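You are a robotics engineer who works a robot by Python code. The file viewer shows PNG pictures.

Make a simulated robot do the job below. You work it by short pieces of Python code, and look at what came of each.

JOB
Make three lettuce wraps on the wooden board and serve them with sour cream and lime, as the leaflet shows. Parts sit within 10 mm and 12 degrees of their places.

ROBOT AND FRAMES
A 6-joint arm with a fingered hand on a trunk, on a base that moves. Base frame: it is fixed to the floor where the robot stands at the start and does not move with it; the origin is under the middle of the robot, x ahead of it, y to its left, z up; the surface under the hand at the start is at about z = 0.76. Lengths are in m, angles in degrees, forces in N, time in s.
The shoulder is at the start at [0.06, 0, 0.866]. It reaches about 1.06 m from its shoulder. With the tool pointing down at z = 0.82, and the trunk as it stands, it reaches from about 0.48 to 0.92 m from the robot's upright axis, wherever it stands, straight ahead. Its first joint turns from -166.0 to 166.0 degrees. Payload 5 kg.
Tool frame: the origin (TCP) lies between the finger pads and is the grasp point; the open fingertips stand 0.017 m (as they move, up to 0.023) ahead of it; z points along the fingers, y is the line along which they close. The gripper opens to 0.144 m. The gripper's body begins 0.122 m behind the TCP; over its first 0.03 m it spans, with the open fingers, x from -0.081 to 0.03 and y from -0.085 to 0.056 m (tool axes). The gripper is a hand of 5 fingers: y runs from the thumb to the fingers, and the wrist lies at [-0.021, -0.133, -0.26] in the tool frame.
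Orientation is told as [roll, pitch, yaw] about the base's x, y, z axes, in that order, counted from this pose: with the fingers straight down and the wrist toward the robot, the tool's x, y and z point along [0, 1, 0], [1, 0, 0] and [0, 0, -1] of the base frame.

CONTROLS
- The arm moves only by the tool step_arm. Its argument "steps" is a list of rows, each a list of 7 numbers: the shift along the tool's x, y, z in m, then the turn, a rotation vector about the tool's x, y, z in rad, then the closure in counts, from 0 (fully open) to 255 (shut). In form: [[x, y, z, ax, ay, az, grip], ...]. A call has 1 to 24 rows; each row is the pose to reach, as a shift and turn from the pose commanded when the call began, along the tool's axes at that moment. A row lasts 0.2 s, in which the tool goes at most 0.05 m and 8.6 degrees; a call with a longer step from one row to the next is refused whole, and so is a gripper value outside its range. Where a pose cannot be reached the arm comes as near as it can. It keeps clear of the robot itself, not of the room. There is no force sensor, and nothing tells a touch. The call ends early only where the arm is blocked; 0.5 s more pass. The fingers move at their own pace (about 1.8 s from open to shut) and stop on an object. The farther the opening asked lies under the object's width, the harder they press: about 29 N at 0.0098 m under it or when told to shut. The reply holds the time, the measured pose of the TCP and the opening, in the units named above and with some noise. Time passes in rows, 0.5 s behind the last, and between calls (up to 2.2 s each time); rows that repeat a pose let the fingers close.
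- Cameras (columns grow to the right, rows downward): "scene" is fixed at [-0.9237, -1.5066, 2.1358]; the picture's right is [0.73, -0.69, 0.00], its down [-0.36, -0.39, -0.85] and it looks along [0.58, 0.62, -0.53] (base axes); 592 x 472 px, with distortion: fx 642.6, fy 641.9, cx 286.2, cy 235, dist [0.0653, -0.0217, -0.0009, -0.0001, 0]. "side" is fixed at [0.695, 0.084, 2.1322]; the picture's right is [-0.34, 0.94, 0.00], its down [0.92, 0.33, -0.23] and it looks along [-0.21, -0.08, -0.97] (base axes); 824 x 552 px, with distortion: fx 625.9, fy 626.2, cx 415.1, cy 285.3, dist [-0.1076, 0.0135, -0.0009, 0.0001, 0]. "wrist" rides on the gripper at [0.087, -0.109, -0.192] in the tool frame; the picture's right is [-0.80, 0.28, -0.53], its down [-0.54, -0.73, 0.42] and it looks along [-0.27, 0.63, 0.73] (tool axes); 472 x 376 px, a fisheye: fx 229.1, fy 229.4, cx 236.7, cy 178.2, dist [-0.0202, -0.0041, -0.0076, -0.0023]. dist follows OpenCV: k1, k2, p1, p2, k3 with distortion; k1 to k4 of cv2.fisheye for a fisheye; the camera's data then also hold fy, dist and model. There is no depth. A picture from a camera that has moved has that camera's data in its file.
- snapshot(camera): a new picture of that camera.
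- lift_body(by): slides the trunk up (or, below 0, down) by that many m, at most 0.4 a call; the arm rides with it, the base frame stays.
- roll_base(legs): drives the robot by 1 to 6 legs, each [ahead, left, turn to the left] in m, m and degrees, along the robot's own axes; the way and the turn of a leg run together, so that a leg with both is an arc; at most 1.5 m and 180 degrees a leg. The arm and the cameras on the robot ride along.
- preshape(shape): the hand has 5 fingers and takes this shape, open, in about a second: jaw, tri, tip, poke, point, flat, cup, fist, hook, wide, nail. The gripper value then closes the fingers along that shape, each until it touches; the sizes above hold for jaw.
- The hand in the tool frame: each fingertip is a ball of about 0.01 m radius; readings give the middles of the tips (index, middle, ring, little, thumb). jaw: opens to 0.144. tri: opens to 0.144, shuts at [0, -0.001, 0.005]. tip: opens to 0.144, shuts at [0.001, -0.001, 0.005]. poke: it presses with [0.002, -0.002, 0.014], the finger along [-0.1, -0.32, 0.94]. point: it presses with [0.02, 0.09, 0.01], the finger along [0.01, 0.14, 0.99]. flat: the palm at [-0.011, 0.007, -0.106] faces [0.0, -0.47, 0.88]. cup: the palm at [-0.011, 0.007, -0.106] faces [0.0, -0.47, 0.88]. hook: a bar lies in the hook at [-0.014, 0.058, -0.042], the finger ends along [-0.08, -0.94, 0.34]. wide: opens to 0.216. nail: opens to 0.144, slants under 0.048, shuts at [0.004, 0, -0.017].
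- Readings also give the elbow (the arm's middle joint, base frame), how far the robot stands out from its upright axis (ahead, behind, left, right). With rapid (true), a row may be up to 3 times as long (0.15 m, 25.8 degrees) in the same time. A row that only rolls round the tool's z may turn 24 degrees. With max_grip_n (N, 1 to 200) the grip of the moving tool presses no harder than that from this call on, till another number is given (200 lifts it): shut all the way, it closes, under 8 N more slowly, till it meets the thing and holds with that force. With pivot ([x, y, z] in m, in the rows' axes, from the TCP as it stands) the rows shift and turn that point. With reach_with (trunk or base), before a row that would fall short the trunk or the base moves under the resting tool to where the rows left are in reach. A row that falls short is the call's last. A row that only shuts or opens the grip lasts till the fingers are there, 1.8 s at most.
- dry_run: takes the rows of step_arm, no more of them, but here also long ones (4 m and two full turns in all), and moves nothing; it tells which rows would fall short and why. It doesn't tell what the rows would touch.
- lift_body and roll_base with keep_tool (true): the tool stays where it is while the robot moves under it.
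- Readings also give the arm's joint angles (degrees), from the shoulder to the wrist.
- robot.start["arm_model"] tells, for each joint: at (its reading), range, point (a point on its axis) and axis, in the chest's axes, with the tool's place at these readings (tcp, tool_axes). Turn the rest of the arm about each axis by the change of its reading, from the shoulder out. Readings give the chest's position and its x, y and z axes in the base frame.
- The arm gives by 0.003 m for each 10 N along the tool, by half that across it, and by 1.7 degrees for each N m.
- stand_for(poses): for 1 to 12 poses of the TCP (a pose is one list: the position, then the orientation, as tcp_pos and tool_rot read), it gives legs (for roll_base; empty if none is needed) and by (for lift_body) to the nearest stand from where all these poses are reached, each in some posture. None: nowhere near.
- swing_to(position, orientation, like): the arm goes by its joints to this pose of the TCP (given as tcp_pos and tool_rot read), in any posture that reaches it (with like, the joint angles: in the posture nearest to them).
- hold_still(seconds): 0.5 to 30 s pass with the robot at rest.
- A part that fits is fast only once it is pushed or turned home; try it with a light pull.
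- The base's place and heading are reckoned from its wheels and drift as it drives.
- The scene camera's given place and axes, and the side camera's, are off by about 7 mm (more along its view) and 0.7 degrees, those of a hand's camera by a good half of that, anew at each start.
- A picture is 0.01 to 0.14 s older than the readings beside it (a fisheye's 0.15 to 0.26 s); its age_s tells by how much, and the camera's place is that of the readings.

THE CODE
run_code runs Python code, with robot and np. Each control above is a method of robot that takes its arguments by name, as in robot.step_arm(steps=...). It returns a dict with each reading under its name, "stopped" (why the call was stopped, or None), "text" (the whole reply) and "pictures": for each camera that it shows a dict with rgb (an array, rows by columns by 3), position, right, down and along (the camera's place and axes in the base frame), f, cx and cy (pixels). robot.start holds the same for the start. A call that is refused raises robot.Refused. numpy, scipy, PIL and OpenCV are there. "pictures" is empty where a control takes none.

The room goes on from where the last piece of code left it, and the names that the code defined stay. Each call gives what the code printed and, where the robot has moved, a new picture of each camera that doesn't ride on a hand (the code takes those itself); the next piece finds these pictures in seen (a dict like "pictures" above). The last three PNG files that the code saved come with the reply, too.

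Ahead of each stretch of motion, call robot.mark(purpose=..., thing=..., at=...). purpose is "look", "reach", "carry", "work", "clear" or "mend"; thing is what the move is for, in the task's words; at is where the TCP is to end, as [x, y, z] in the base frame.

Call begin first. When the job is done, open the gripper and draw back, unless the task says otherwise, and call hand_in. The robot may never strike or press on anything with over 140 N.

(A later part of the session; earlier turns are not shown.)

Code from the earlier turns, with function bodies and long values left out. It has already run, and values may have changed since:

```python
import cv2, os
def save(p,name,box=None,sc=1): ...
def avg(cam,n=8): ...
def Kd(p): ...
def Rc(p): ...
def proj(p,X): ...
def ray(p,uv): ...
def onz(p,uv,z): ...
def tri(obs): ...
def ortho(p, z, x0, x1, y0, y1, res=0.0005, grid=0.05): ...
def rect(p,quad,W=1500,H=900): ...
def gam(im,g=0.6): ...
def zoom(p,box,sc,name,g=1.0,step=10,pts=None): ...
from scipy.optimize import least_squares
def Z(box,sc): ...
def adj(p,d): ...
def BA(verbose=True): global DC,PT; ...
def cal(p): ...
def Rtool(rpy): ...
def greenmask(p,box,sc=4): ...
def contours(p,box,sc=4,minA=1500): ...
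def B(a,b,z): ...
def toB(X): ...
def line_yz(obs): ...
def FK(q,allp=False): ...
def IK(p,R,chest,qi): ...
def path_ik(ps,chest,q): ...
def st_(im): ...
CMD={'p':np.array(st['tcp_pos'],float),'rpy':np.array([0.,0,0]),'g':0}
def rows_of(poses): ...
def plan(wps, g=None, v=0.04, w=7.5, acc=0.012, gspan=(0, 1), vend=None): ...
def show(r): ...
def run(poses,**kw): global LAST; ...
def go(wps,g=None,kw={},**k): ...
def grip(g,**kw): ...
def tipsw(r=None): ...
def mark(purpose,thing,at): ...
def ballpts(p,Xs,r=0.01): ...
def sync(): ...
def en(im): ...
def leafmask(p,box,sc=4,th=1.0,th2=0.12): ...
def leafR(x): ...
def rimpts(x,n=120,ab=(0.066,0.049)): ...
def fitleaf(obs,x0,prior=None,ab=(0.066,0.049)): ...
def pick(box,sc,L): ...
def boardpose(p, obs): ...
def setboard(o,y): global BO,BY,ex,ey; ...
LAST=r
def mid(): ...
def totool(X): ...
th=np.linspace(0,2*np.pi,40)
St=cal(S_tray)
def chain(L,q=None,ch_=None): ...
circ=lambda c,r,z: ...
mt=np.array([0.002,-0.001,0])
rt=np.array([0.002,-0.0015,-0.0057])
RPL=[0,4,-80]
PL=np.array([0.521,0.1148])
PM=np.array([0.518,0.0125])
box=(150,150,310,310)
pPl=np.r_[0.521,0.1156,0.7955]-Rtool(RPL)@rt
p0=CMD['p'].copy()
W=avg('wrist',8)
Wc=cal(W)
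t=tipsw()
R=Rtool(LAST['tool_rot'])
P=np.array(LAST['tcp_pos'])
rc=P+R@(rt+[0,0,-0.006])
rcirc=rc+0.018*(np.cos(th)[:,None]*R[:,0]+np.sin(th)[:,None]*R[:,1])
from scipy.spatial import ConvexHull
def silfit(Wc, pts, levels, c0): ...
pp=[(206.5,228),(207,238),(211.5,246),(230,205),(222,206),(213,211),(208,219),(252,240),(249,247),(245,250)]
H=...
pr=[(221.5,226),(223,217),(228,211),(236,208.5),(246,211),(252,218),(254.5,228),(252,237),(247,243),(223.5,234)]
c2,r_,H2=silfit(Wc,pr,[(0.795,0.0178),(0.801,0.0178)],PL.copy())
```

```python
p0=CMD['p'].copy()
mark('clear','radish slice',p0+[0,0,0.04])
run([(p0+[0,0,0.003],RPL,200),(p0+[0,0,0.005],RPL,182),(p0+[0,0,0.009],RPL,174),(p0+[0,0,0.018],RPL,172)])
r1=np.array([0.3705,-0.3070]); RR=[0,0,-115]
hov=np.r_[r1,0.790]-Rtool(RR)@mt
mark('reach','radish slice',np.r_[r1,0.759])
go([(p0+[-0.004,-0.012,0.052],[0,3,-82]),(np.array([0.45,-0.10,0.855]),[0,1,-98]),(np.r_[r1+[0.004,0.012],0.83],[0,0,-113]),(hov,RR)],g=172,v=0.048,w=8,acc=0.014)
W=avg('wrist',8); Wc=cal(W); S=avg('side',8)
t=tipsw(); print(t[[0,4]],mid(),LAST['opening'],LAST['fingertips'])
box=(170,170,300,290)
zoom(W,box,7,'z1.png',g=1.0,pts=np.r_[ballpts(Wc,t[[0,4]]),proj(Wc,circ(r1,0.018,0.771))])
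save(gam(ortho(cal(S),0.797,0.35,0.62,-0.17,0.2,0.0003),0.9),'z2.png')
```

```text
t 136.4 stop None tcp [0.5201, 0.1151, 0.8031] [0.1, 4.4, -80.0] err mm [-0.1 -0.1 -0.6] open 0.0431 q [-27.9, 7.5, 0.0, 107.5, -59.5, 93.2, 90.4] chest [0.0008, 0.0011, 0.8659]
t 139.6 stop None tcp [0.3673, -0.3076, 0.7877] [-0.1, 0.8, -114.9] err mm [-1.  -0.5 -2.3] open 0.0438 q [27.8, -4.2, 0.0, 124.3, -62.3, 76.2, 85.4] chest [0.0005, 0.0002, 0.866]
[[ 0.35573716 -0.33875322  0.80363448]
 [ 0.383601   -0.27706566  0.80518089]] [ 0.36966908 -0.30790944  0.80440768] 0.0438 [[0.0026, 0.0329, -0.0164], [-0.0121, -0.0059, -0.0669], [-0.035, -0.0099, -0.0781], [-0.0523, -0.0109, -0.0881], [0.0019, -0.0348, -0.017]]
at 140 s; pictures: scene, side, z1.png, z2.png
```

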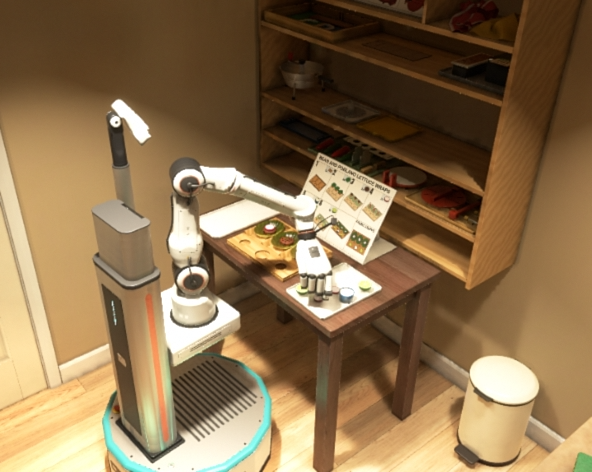

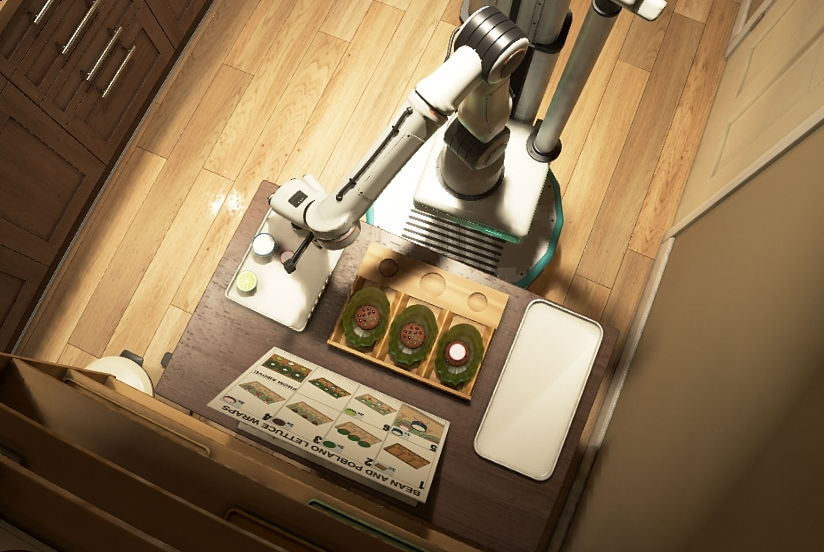

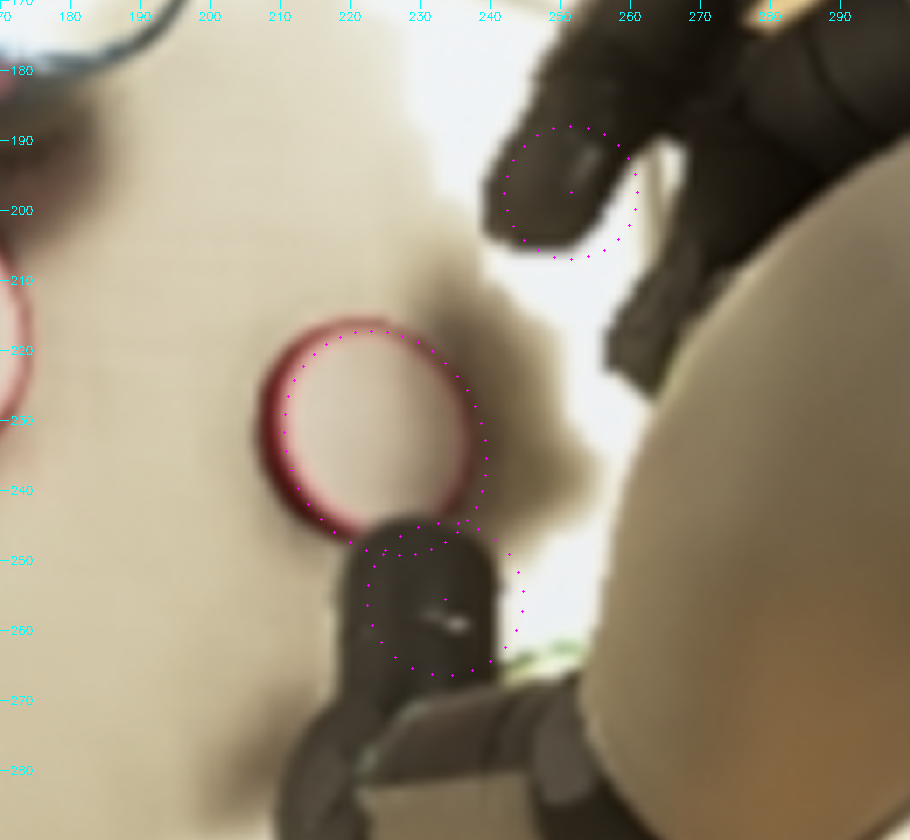

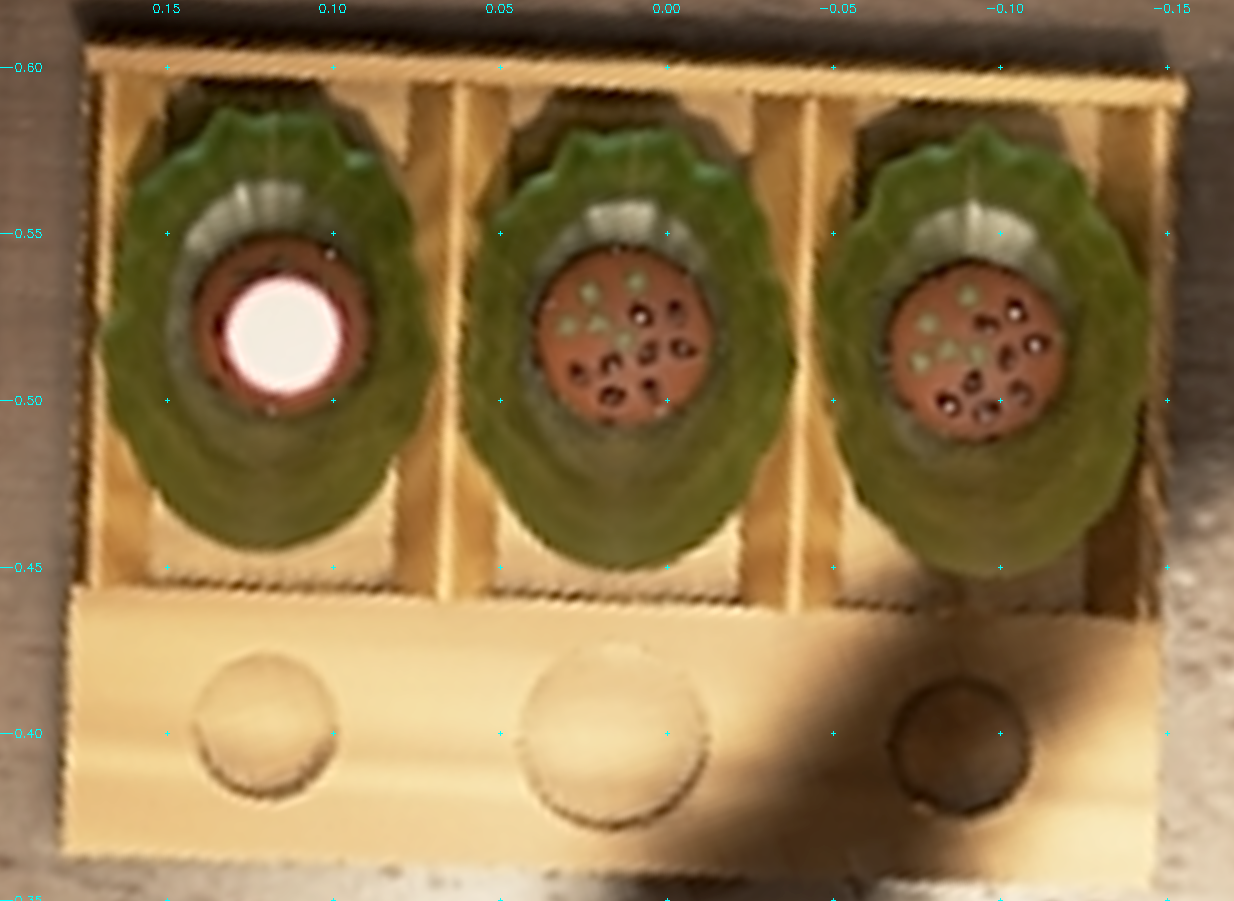

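```python
pr=pick(box,7,[(256,420),(270,365),(310,330),(360,317),(420,335),(460,385),(474,440),(462,490),(280,495),(340,536)])
c,r_,H=silfit(Wc,pr,[(0.7655,0.0178),(0.7715,0.0178)],r1.copy()); print(c,r_)
assert np.linalg.norm(c-r1)<0.005
sync()
pg=np.r_[c,0.758]-Rtool(RR)@mt
mark('reach','radish slice',pg)
go([(pg+[0,0,0.014],RR),(pg,RR)],v=0.014,acc=0.006,vend=0.0015)
e=np.array(LAST['tcp_pos'])-CMD['p']
W=avg('wrist',4); Wc=cal(W); t=tipsw(); print(t[[0,4]],mid())
zoom(W,box,7,'z1.png',g=0.7,pts=np.r_[ballpts(Wc,t[[0,4]]),proj(Wc,circ(c,0.018,0.7715))])
```

```text
[ 0.37274271 -0.30951338] [ 0.1 -0.   0.   0.4 -0.   0.1  0.   0.1 -0.   0.4]
t 141.3 stop None tcp [0.3715, -0.311, 0.758] [0.2, -0.5, -114.8] err mm [ 1.  -1.4  0. ] open 0.0445 q [27.2, -1.2, 0.0, 125.9, -63.8, 72.5, 91.3] chest [0.0004, 0.0002, 0.8661]
[[ 0.35924451 -0.34120879  0.77379026]
 [ 0.3877668  -0.28089052  0.77571018]] [ 0.37350566 -0.31104966  0.77475022]
at 141 s; pictures: scene, side, z1.png
```

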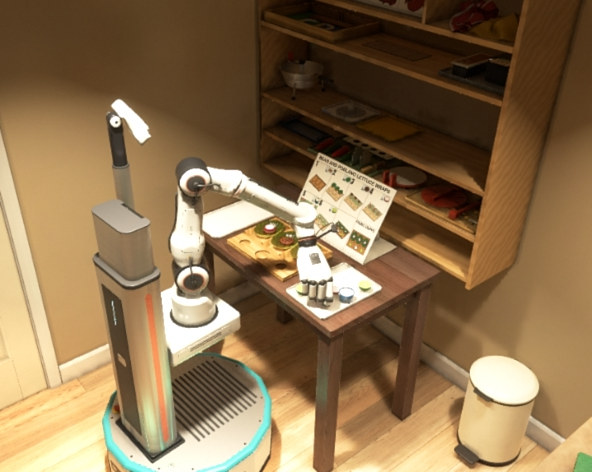

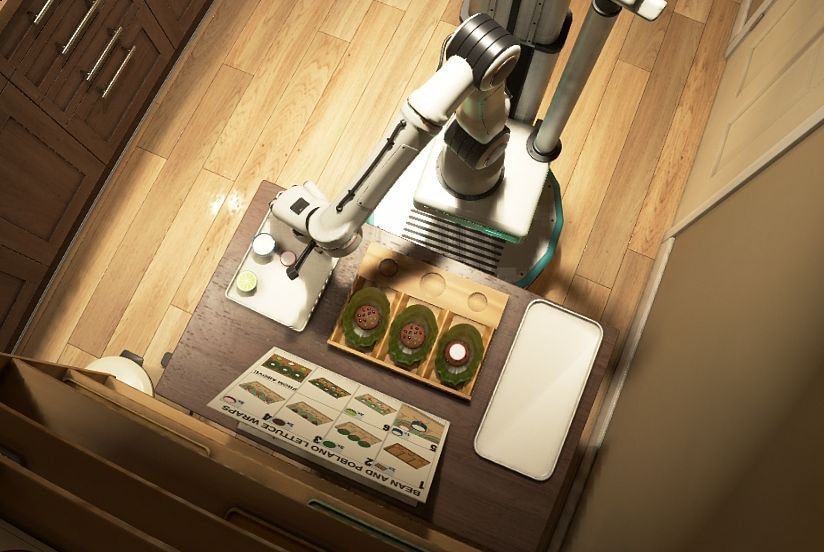

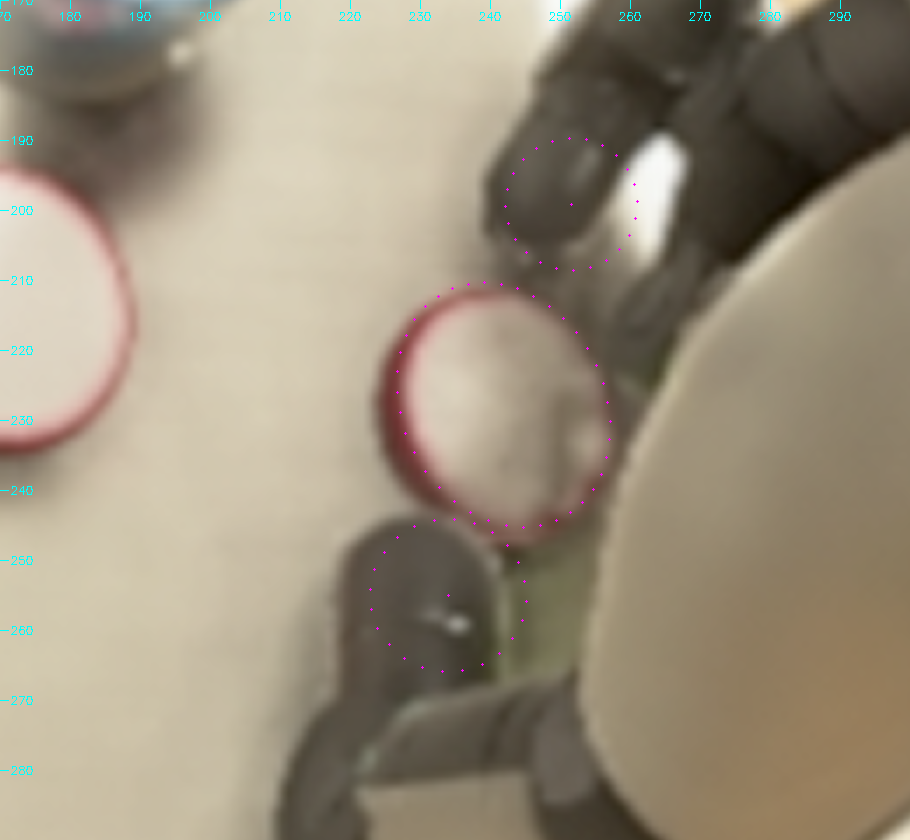

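```python
d=Rtool(RR)@np.array([-0.002,-0.0018,0])+[0,0,-0.003]
run([(CMD['p']+d,RR,CMD['g'])])
e=np.array(LAST['tcp_pos'])-CMD['p']
if e[2]<0.0012:
    run([(CMD['p']+[0,0,-0.002],RR,CMD['g'])])
grip(225,max_grip_n=5)
W=avg('wrist',4); Wc=cal(W); t=tipsw(); print(t[[0,4]],mid(),LAST['opening'])
zoom(W,box,7,'z1.png',g=0.7,pts=np.r_[ballpts(Wc,t[[0,4]])])
if LAST['opening']>0.028:
    p0=CMD['p'].copy(); Pg=np.array(LAST['tcp_pos'])
    mark('carry','radish slice',np.r_[PM,0.79])
    run([(p0+[0,0,z],RR,225) for z in (0.005,0.012,0.020,0.028,0.036,0.046)])
    W=avg('wrist',4); Wc=cal(W); t=tipsw(); print(t[[0,4]],mid(),LAST['opening'])
    zoom(W,box,7,'z2.png',g=0.7,pts=np.r_[ballpts(Wc,t[[0,4]])])
```

```text
t 141.8 stop None tcp [0.372, -0.3092, 0.7585] [0.4, -0.7, -114.8] err mm [ 2.5 -2.1  3.5] open 0.0454 q [26.9, -1.3, 0.0, 126.3, -64.0, 72.4, 91.9] chest [0.0004, 0.0002, 0.8661]
t 142.5 stop None tcp [0.37, -0.3093, 0.7593] [0.4, -0.6, -115.0] err mm [ 0.5 -2.2  4.3] open 0.0325 q [26.9, -1.4, 0.0, 126.3, -64.0, 72.5, 91.9] chest [0.0001, 0.0003, 0.866]
[[ 0.3616171  -0.33411627  0.77529406]
 [ 0.38338272 -0.28598868  0.77663681]] [ 0.37249991 -0.31005247  0.77596544] 0.0325
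t 144.2 stop None tcp [0.3721, -0.3077, 0.8] [0.1, -0.4, -115.0] err mm [ 2.6 -0.6 -1. ] open 0.0302 q [26.9, -4.6, 0.0, 123.2, -63.6, 78.4, 84.7] chest [0.0005, 0.0002, 0.8659]
[[ 0.36499361 -0.33163144  0.8154792 ]
 [ 0.38630819 -0.28472876  0.81761872]] [ 0.3756509  -0.3081801   0.81654896] 0.0302
at 144 s; pictures: scene, side, z1.png, z2.png
```

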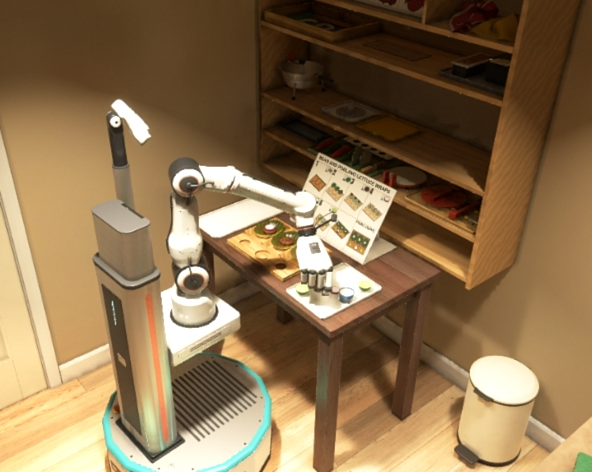

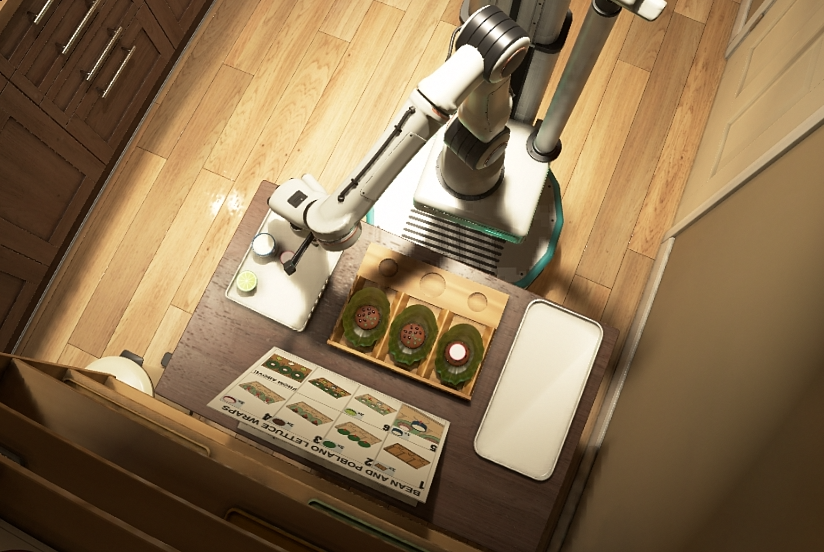

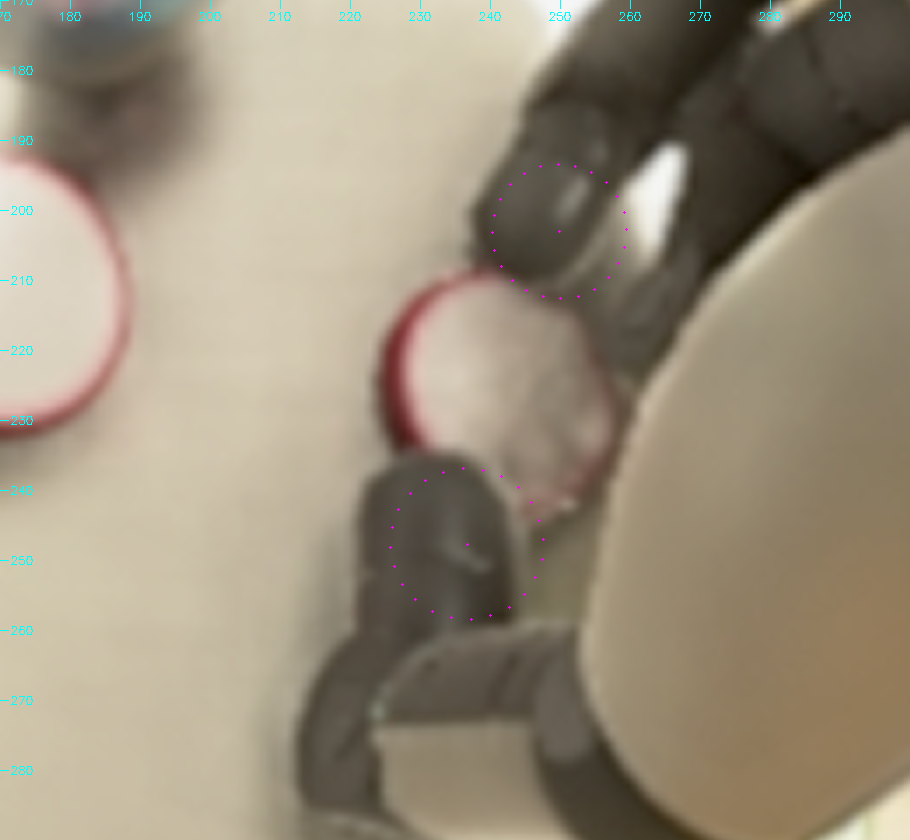

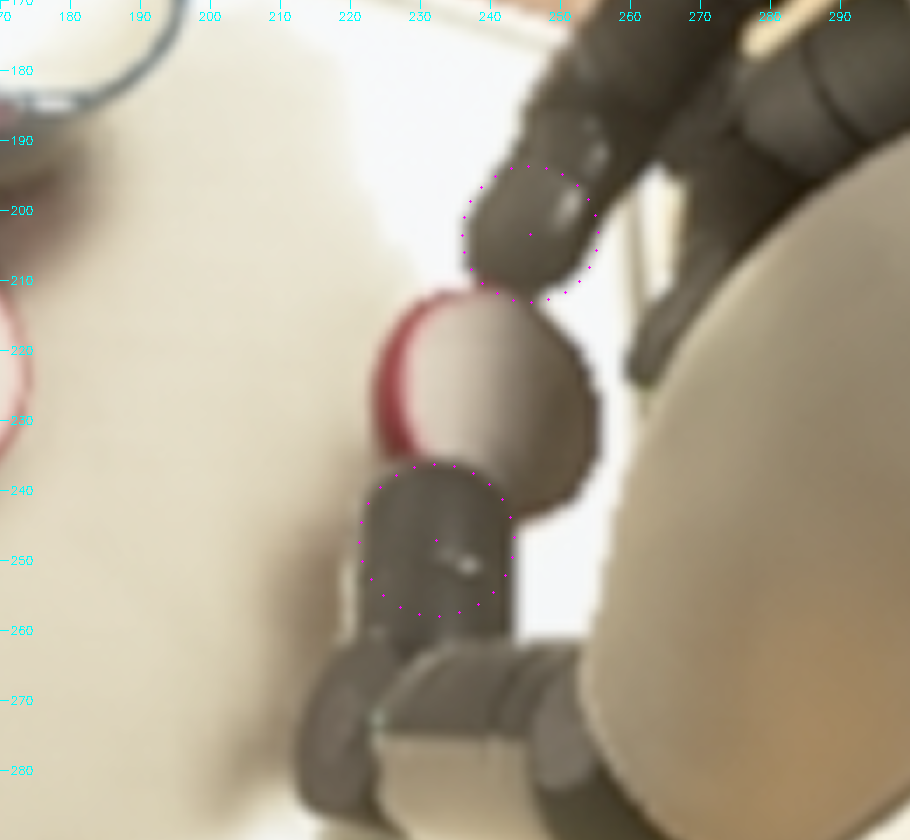

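```python
rt=np.array([0.0005,-0.002,-0.0057])
RPL=[0,4,-75]
pPl=np.r_[PM+[0.002,0.0015],0.7945]-Rtool(RPL)@rt; print(pPl)
hov=pPl+[0,0,0.018]
mark('carry','radish slice',pPl)
poses=plan([(np.array([0.385,-0.275,0.832]),[0,0.5,-111]),(np.array([0.505,-0.03,0.838]),[0,3.5,-79]),(hov,RPL)],v=0.045,acc=0.012)
run(poses)
W=avg('wrist',8); Wc=cal(W)
t=tipsw(); print(t[[0,4]],mid(),LAST['opening'])
box=(185,185,275,275)
zoom(W,box,10,'z1.png',g=0.6)
```

```text
[0.5199305  0.01232751 0.78867437]
t 147.0 stop None tcp [0.5206, 0.0125, 0.8038] [-0.5, 3.5, -75.1] err mm [ 0.7  0.2 -2.9] open 0.0289 q [-16.3, 0.8, 0.0, 115.6, -59.6, 82.1, 82.5] chest [0.0008, 0.0008, 0.866]
[[ 0.53118177 -0.01078514  0.81815055]
 [ 0.51680918  0.03900416  0.8228318 ]] [0.52399547 0.01410951 0.82049117] 0.0289
at 147 s; pictures: scene, side, z1.png
```

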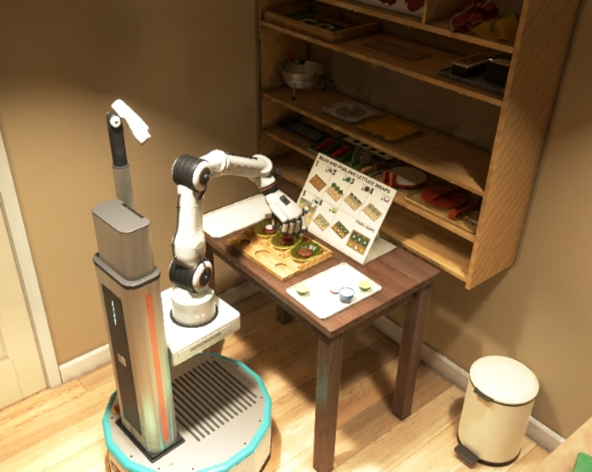

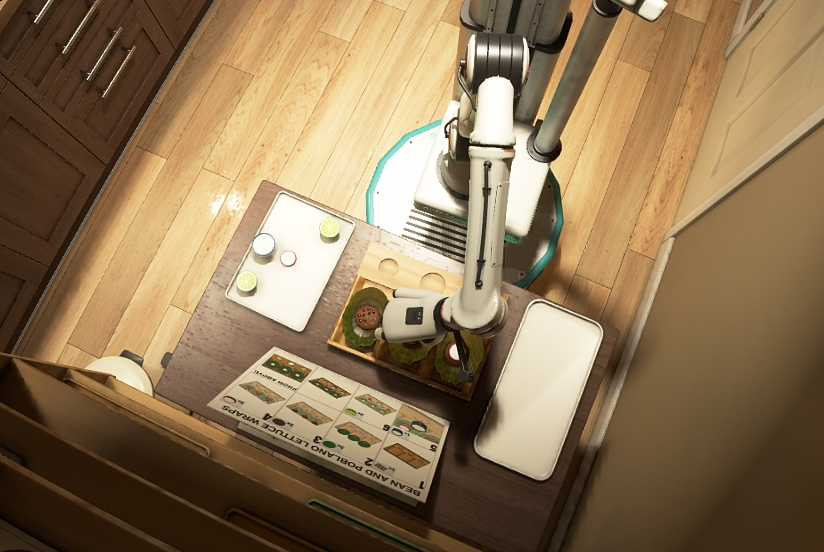

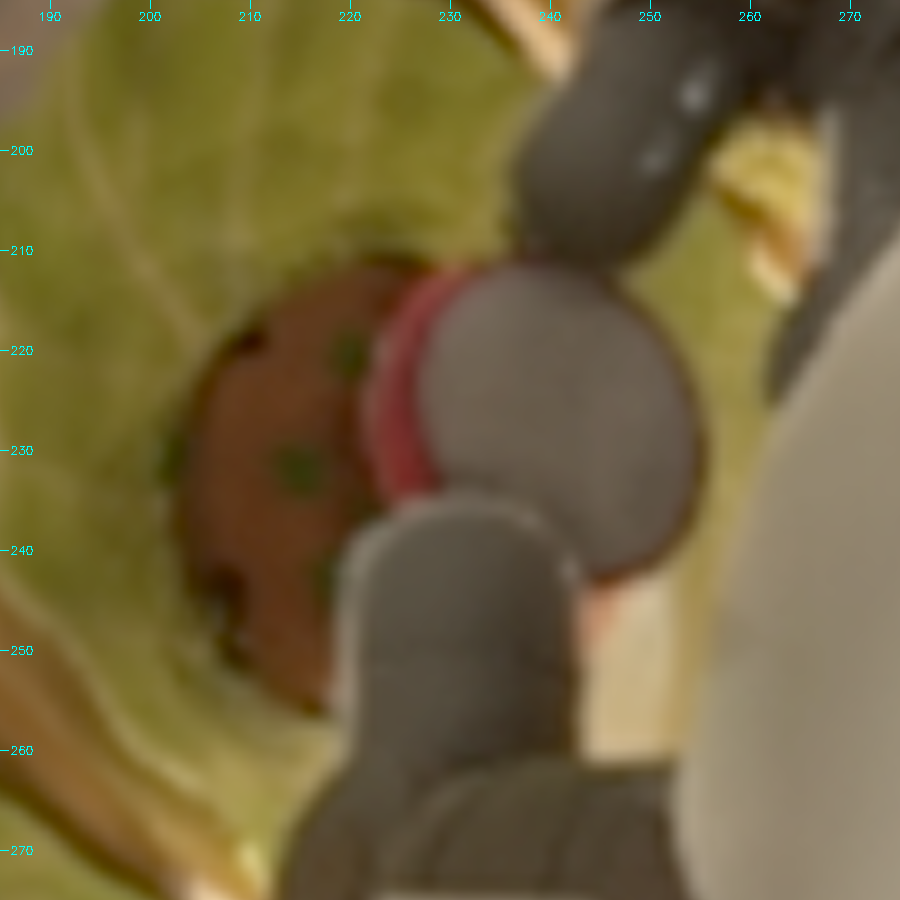

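```python
LVP=[(0.782,0.023),(0.785,0.026),(0.791,0.026),(0.795,0.022)]
pp=pick(box,10,[(400,254),(330,268),(260,312),(200,385),(173,480),(182,570),(225,660),(300,712),(618,610),(600,645)])
cP,r_,H=silfit(Wc,pp,LVP,PM.copy()); print(cP,r_)
zb=(np.array(LAST['tcp_pos'])+Rtool(LAST['tool_rot'])@rt)[2]
pr=pick(box,10,[(362,410),(385,315),(440,268),(620,275),(680,345),(708,450),(685,540),(620,585),(385,490)])
cR,r_,H2=silfit(Wc,pr,[(zb,0.0178),(zb+0.006,0.0178)],PM.copy()); print(cR,r_,zb)
d=cP-cR; print(d)
assert np.linalg.norm(d)<0.006
sync()
pPl=np.r_[CMD['p'][:2]+d,0.7885]
mark('carry','radish slice',pPl)
go([(pPl+[0,0,0.007],RPL),(pPl,RPL)],v=0.008,acc=0.005,vend=0.0015)
W=avg('wrist',8); Wc=cal(W)
zoom(W,box,10,'z1.png',g=0.6)
```

```text
[0.52103872 0.0175037 ] [-0.9 -0.5  0.2  0.3 -0.1 -0.5 -0.9  0.2 -0.7 -0.5]
[0.52250209 0.01358728] [-0.5 -0.7 -0.4  0.1 -0.1 -0.5 -1.  -0.1  0.1] 0.8096068936669855
[-0.00146337  0.00391641]
t 148.5 stop None tcp [0.5207, 0.0166, 0.7891] [0.2, 3.9, -75.2] err mm [1.6 0.2 0.6] open 0.0296 q [-16.6, 1.2, 0.0, 117.1, -58.9, 79.5, 85.3] chest [0.0006, 0.0008, 0.866]
at 148 s; pictures: scene, side, z1.png
```

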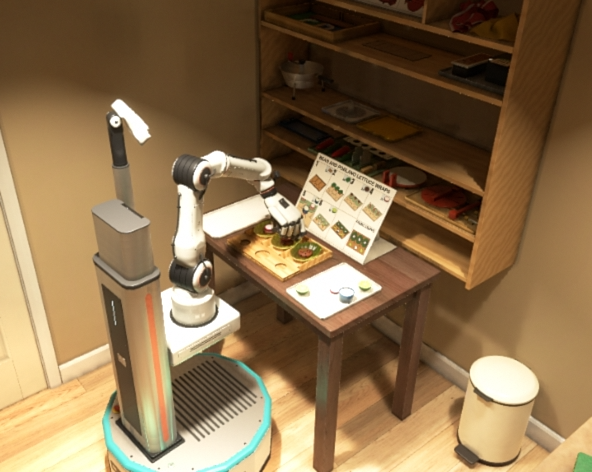

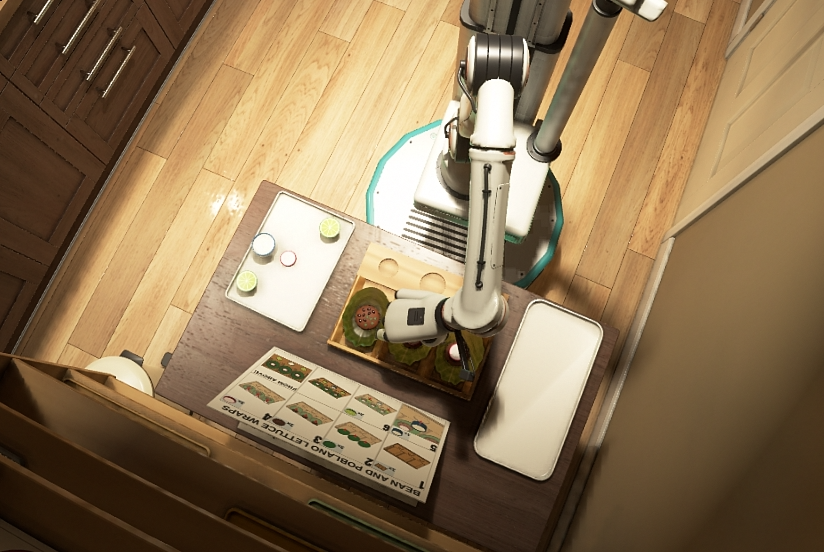

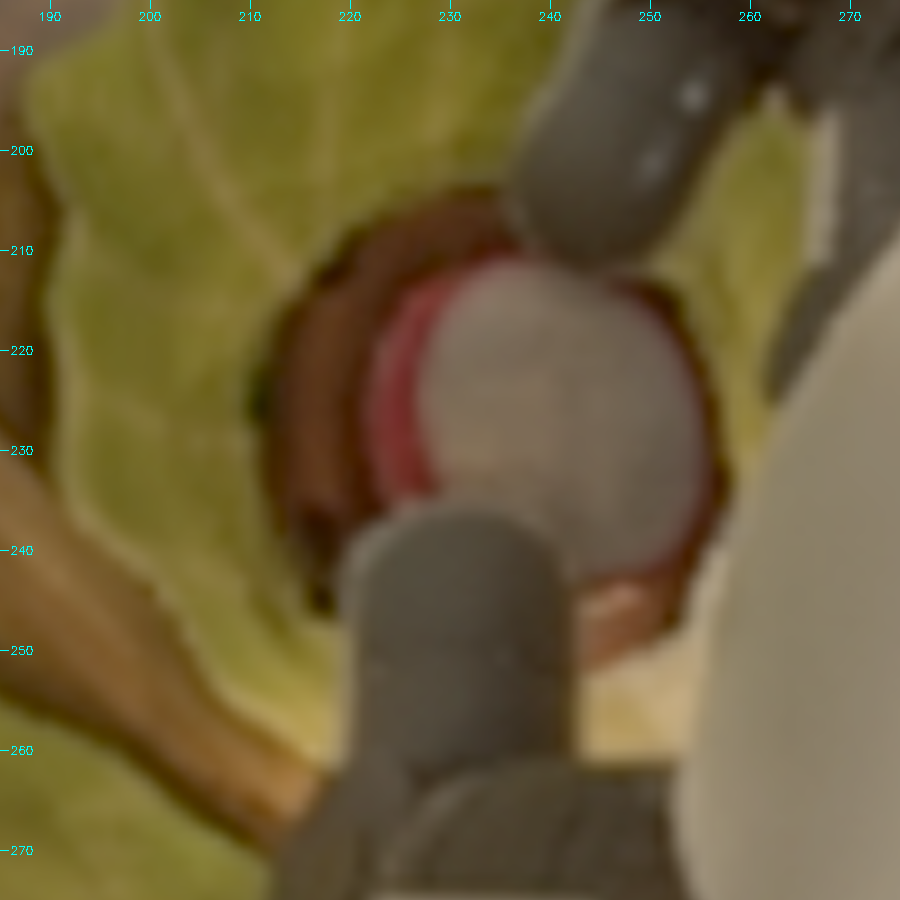

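```python
R=Rtool(LAST['tool_rot']); P=np.array(LAST['tcp_pos'])
o=(Wc['position']-P)@R
def intool(uv,x):
    dt=np.atleast_2d(ray(Wc,np.array([uv],float)))[0]@R; s=(x-o[0])/dt[0]; return np.round(o+s*dt,4)
zoom(W,(230,110,350,250),7,'z1.png',g=0.5,pts=proj(Wc,tipsw()))
print(LAST['fingertips'])
for uv in [(258,222),(268,200),(275,195),(300,182)]: print(uv,intool(uv,-0.013),intool(uv,-0.035))
```

```text
[[0.0041, 0.0243, -0.0159], [-0.0124, -0.0043, -0.0803], [-0.0345, -0.0068, -0.091], [-0.0519, -0.0082, -0.098], [0.003, -0.0277, -0.0174]]
(258, 222) [-0.013   0.0112 -0.0169] [-0.035   0.0369  0.0208]
(268, 200) [-0.013   0.0364 -0.0247] [-0.035   0.0676  0.0113]
(275, 195) [-0.013   0.0379 -0.0356] [-0.035   0.0694 -0.002 ]
(300, 182) [-0.013   0.0355 -0.0719] [-0.035   0.0664 -0.0461]
at 148 s; pictures: z1.png
```

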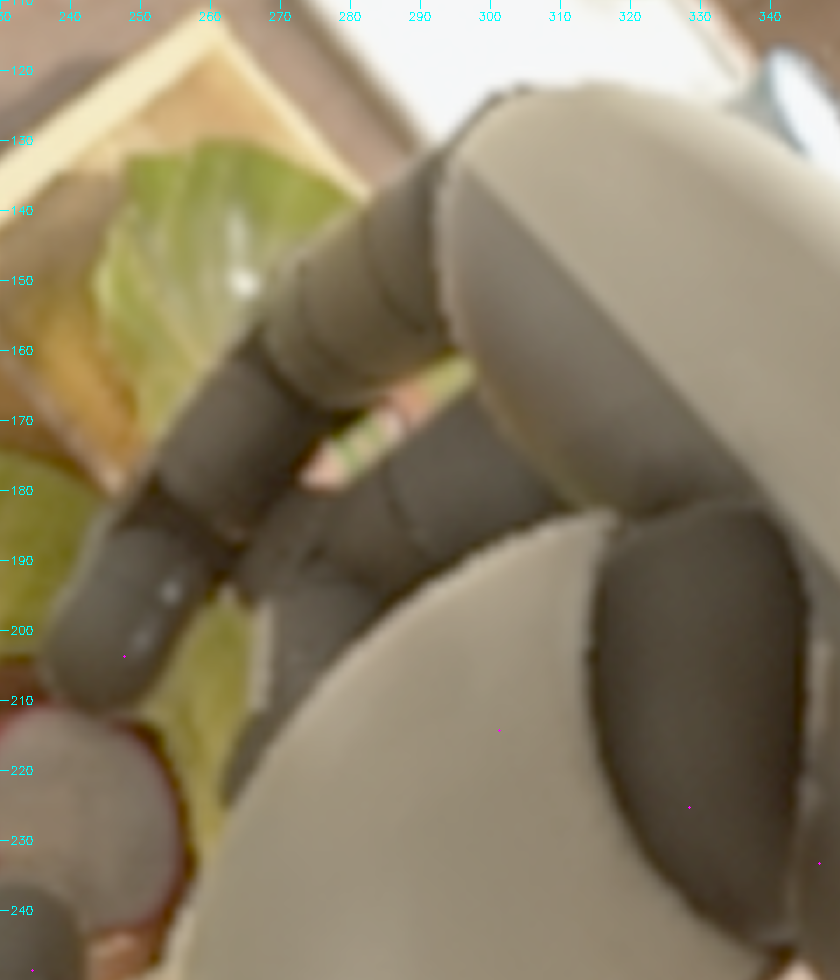

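```python
chain([('up',(0.51,0,0.84),-80),('r2',(0.446,-0.313,0.76),-152),('pl R',(0.515,-0.093,0.79),[0,4,-115]),('cup',(0.44,-0.37,0.795),-90),('rec M',(0.394,0.0155,0.80),-90),('L1',(0.35,-0.247,0.785),-130),('rec R',(0.391,-0.09,0.795),-110),('L2',(0.528,-0.376,0.785),-20),('rec L',(0.3976,0.1215,0.795),-70)])
S=avg('side',10)
a=gam(ortho(cal(S),0.770,0.29,0.61,-0.43,-0.18,0.0005),1.6); b=gam(ortho(St,0.770,0.29,0.61,-0.43,-0.18,0.0005),1.6)
save(np.hstack([b,a]),'z1.png')
```

```text
up         [  0.   0. -80.] [-17.  -1.   0. 114. -65.  91.  82.] err 0.0000 mar 33 min 30
r2         [   0.    0. -152.] [ 25.  21.   0.  97. -62. 104. 102.] err 0.0000 mar 50 min 33
pl R       [   0.    4. -115.] [ -2.  10.   0. 107. -59.  98.  97.] err 0.0000 mar 40 min 40
cup        [  0.   0. -90.] [ 33.   2.   0. 117. -58.  55.  68.] err 0.0000 mar 30 min 30
rec M      [  0.   0. -90.] [-25. -12.   0. 130. -63.  98.  97.] err 0.0000 mar 17 min 14
L1         [   0.    0. -130.] [ 20.  -5.   0. 126. -63.  91.  97.] err 0.0000 mar 21 min 15
rec R      [   0.    0. -110.] [ -7.  -9.   0. 129. -63.  97.  98.] err 0.0000 mar 18 min 18
L2         [  0.   0. -20.] [ 46.  11.   0. 107.  22.  36. -58.] err 0.0000 mar 40 min 15
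rec L      [  0.   0. -70.] [-41.  -9.   0. 128. -63.  94.  96.] err 0.0000 mar 19 min 7
at 148 s; pictures: z1.png
```

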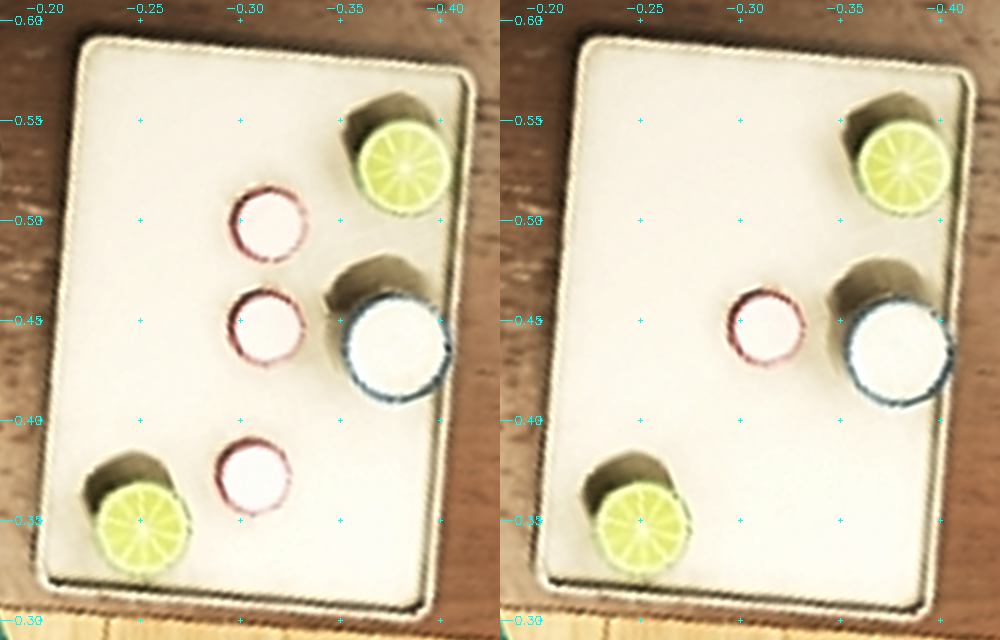

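```python
p0=CMD['p'].copy()
mark('clear','radish slice',p0+[0,0,0.04])
run([(p0+[0,0,0.001],RPL,200),(p0+[0,0,0.003],RPL,182),(p0+[0,0,0.008],RPL,174),(p0+[0,0,0.018],RPL,172)])
r2=np.array([0.4465,-0.3138]); RR=[0,0,-156]
hov=np.r_[r2,0.790]-Rtool(RR)@mt
mark('reach','radish slice',np.r_[r2,0.758])
go([(p0+[-0.003,-0.012,0.052],[0,3,-80]),(np.array([0.48,-0.16,0.855]),[0,1,-120]),(np.r_[r2+[0.002,0.012],0.83],[0,0,-152]),(hov,RR)],g=172,v=0.048,w=8,acc=0.014)
W=avg('wrist',8); Wc=cal(W); S=avg('side',8)
t=tipsw(); print(t[[0,4]],mid(),LAST['opening'],LAST['fingertips'])
box=(170,170,300,290)
zoom(W,box,7,'z1.png',g=1.0,pts=np.r_[ballpts(Wc,t[[0,4]]),proj(Wc,circ(r2,0.018,0.771))])
save(gam(ortho(cal(S),0.797,0.35,0.62,-0.17,0.2,0.0003),0.9),'z2.png')
save(W,'z3.png',sc=2)
```

```text
t 149.7 stop None tcp [0.5202, 0.0168, 0.8072] [0.2, 3.9, -75.2] err mm [1.1 0.4 0.7] open 0.0431 q [-16.5, 0.1, 0.0, 115.7, -59.1, 82.0, 82.7] chest [0.0008, 0.0008, 0.8659]
t 153.1 stop None tcp [0.4453, -0.3144, 0.7885] [-0.4, 0.1, -156.0] err mm [ 0.5 -2.  -1.5] open 0.0441 q [26.0, 20.9, 0.0, 93.2, -63.6, 111.7, 99.1] chest [0.0009, 0.0002, 0.866]
[[ 0.4154074  -0.32969062  0.80422925]
 [ 0.47827138 -0.30247717  0.80554389]] [ 0.44683939 -0.3160839   0.80488657] 0.0441 [[0.0017, 0.0335, -0.0158], [-0.0116, -0.0051, -0.0674], [-0.0355, -0.0096, -0.0785], [-0.0518, -0.0124, -0.0877], [0.0024, -0.035, -0.017]]
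at 153 s; pictures: scene, side, z1.png, z2.png, z3.png
```

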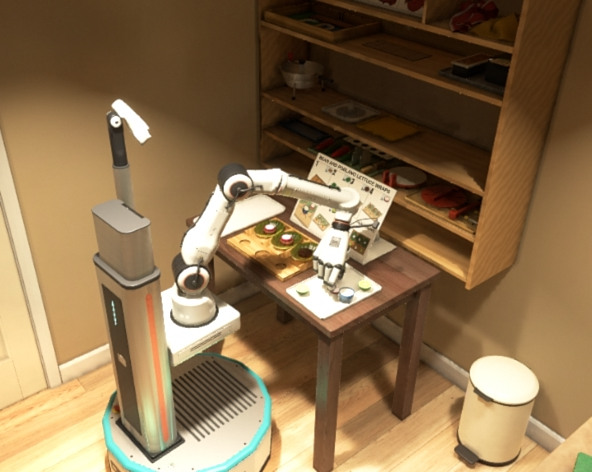

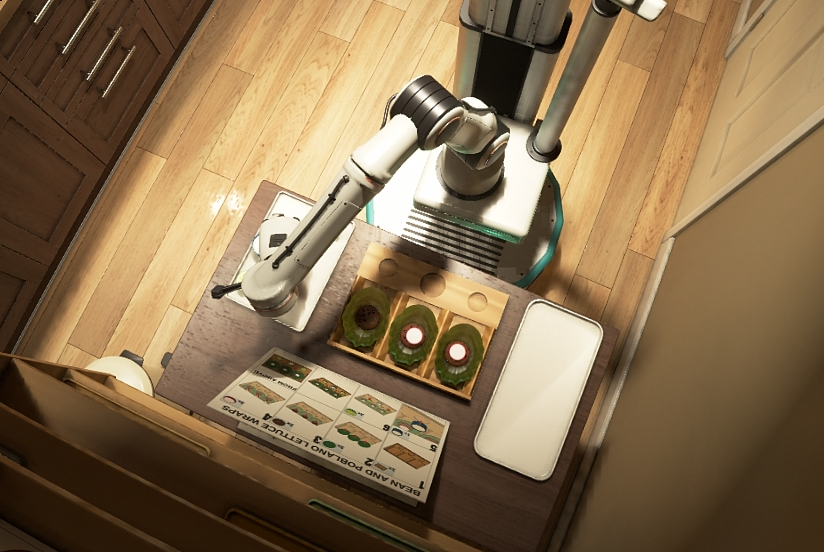

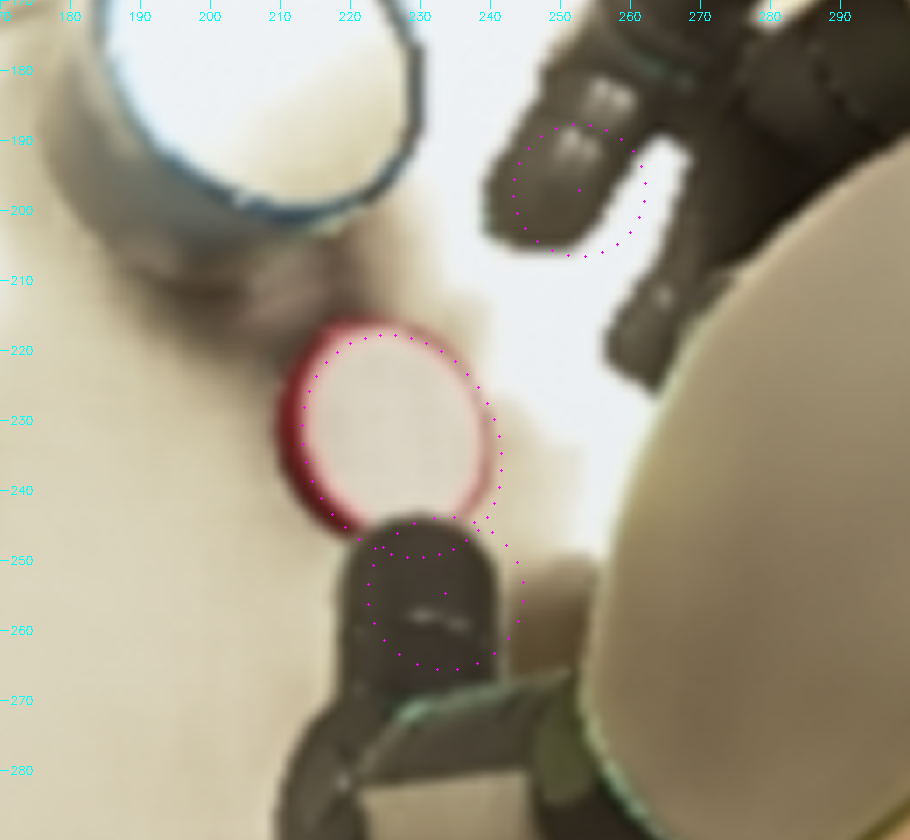

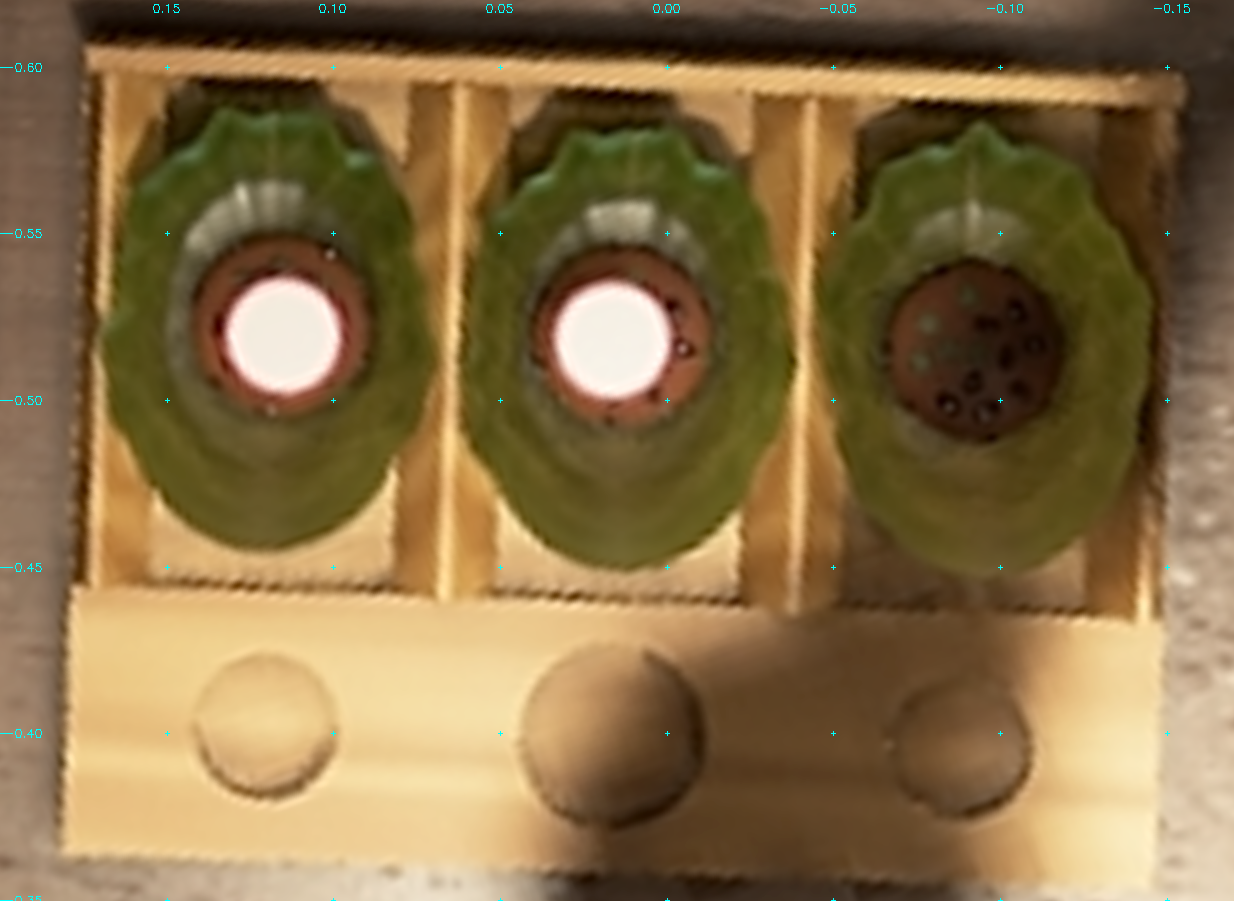

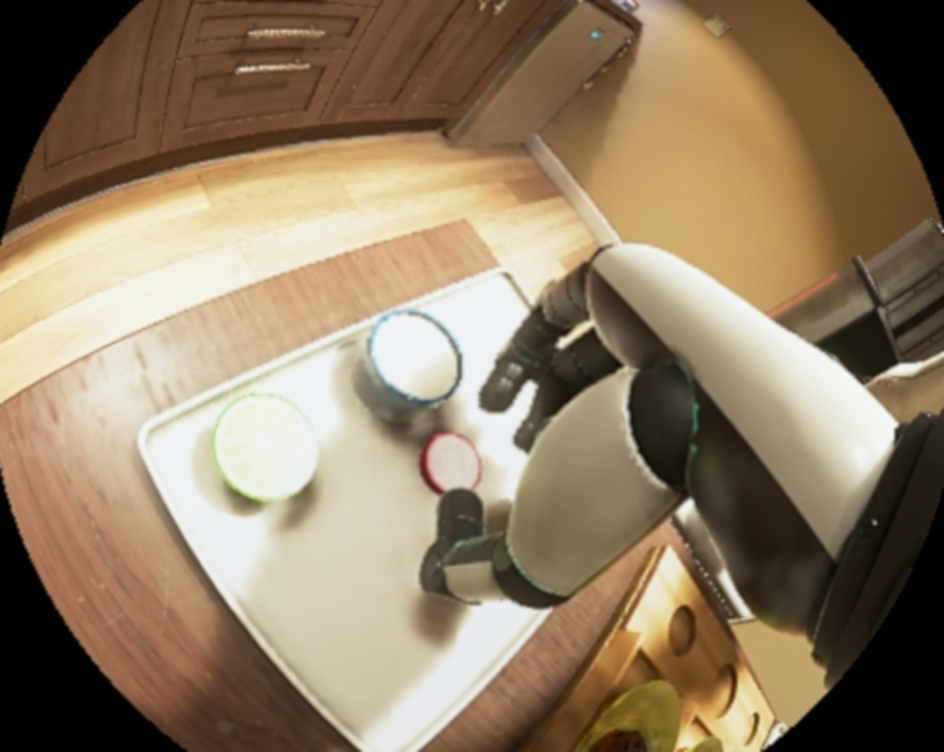

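```python
W_r2=Wc
pr=pick(box,7,[(276,420),(290,365),(330,322),(380,318),(440,342),(478,390),(492,450),(480,505),(300,495),(350,534)])
c,r_,H=silfit(Wc,pr,[(0.764,0.0178),(0.770,0.0178)],r2.copy()); print(c,r_)
assert np.linalg.norm(c-r2)<0.005
c=(c+r2)/2
sync()
pg=np.r_[c,0.757]-Rtool(RR)@mt
mark('reach','radish slice',pg)
go([(pg+[0,0,0.014],RR),(pg,RR)],v=0.014,acc=0.006,vend=0.0015)
W=avg('wrist',4); Wc=cal(W); t=tipsw(); print(t[[0,4]],mid())
zoom(W,box,7,'z1.png',g=0.7,pts=np.r_[ballpts(Wc,t[[0,4]]),proj(Wc,circ(c,0.018,0.770))])
```

```text
[ 0.44498922 -0.31700109] [-0.  -0.2 -1.2  0.2  0.2  0.1 -0.3 -1.2 -0.1  0.1]
t 154.8 stop None tcp [0.4449, -0.3141, 0.7583] [0.3, 0.2, -155.9] err mm [ 0.9 -0.1  1.3] open 0.0454 q [25.7, 22.2, 0.0, 95.9, -61.1, 106.4, 104.1] chest [0.0007, 0.0004, 0.8661]
[[ 0.41579585 -0.32877416  0.77519459]
 [ 0.47700444 -0.3022666   0.7761316 ]] [ 0.44640014 -0.31552038  0.7756631 ]
at 155 s; pictures: scene, side, z1.png
```

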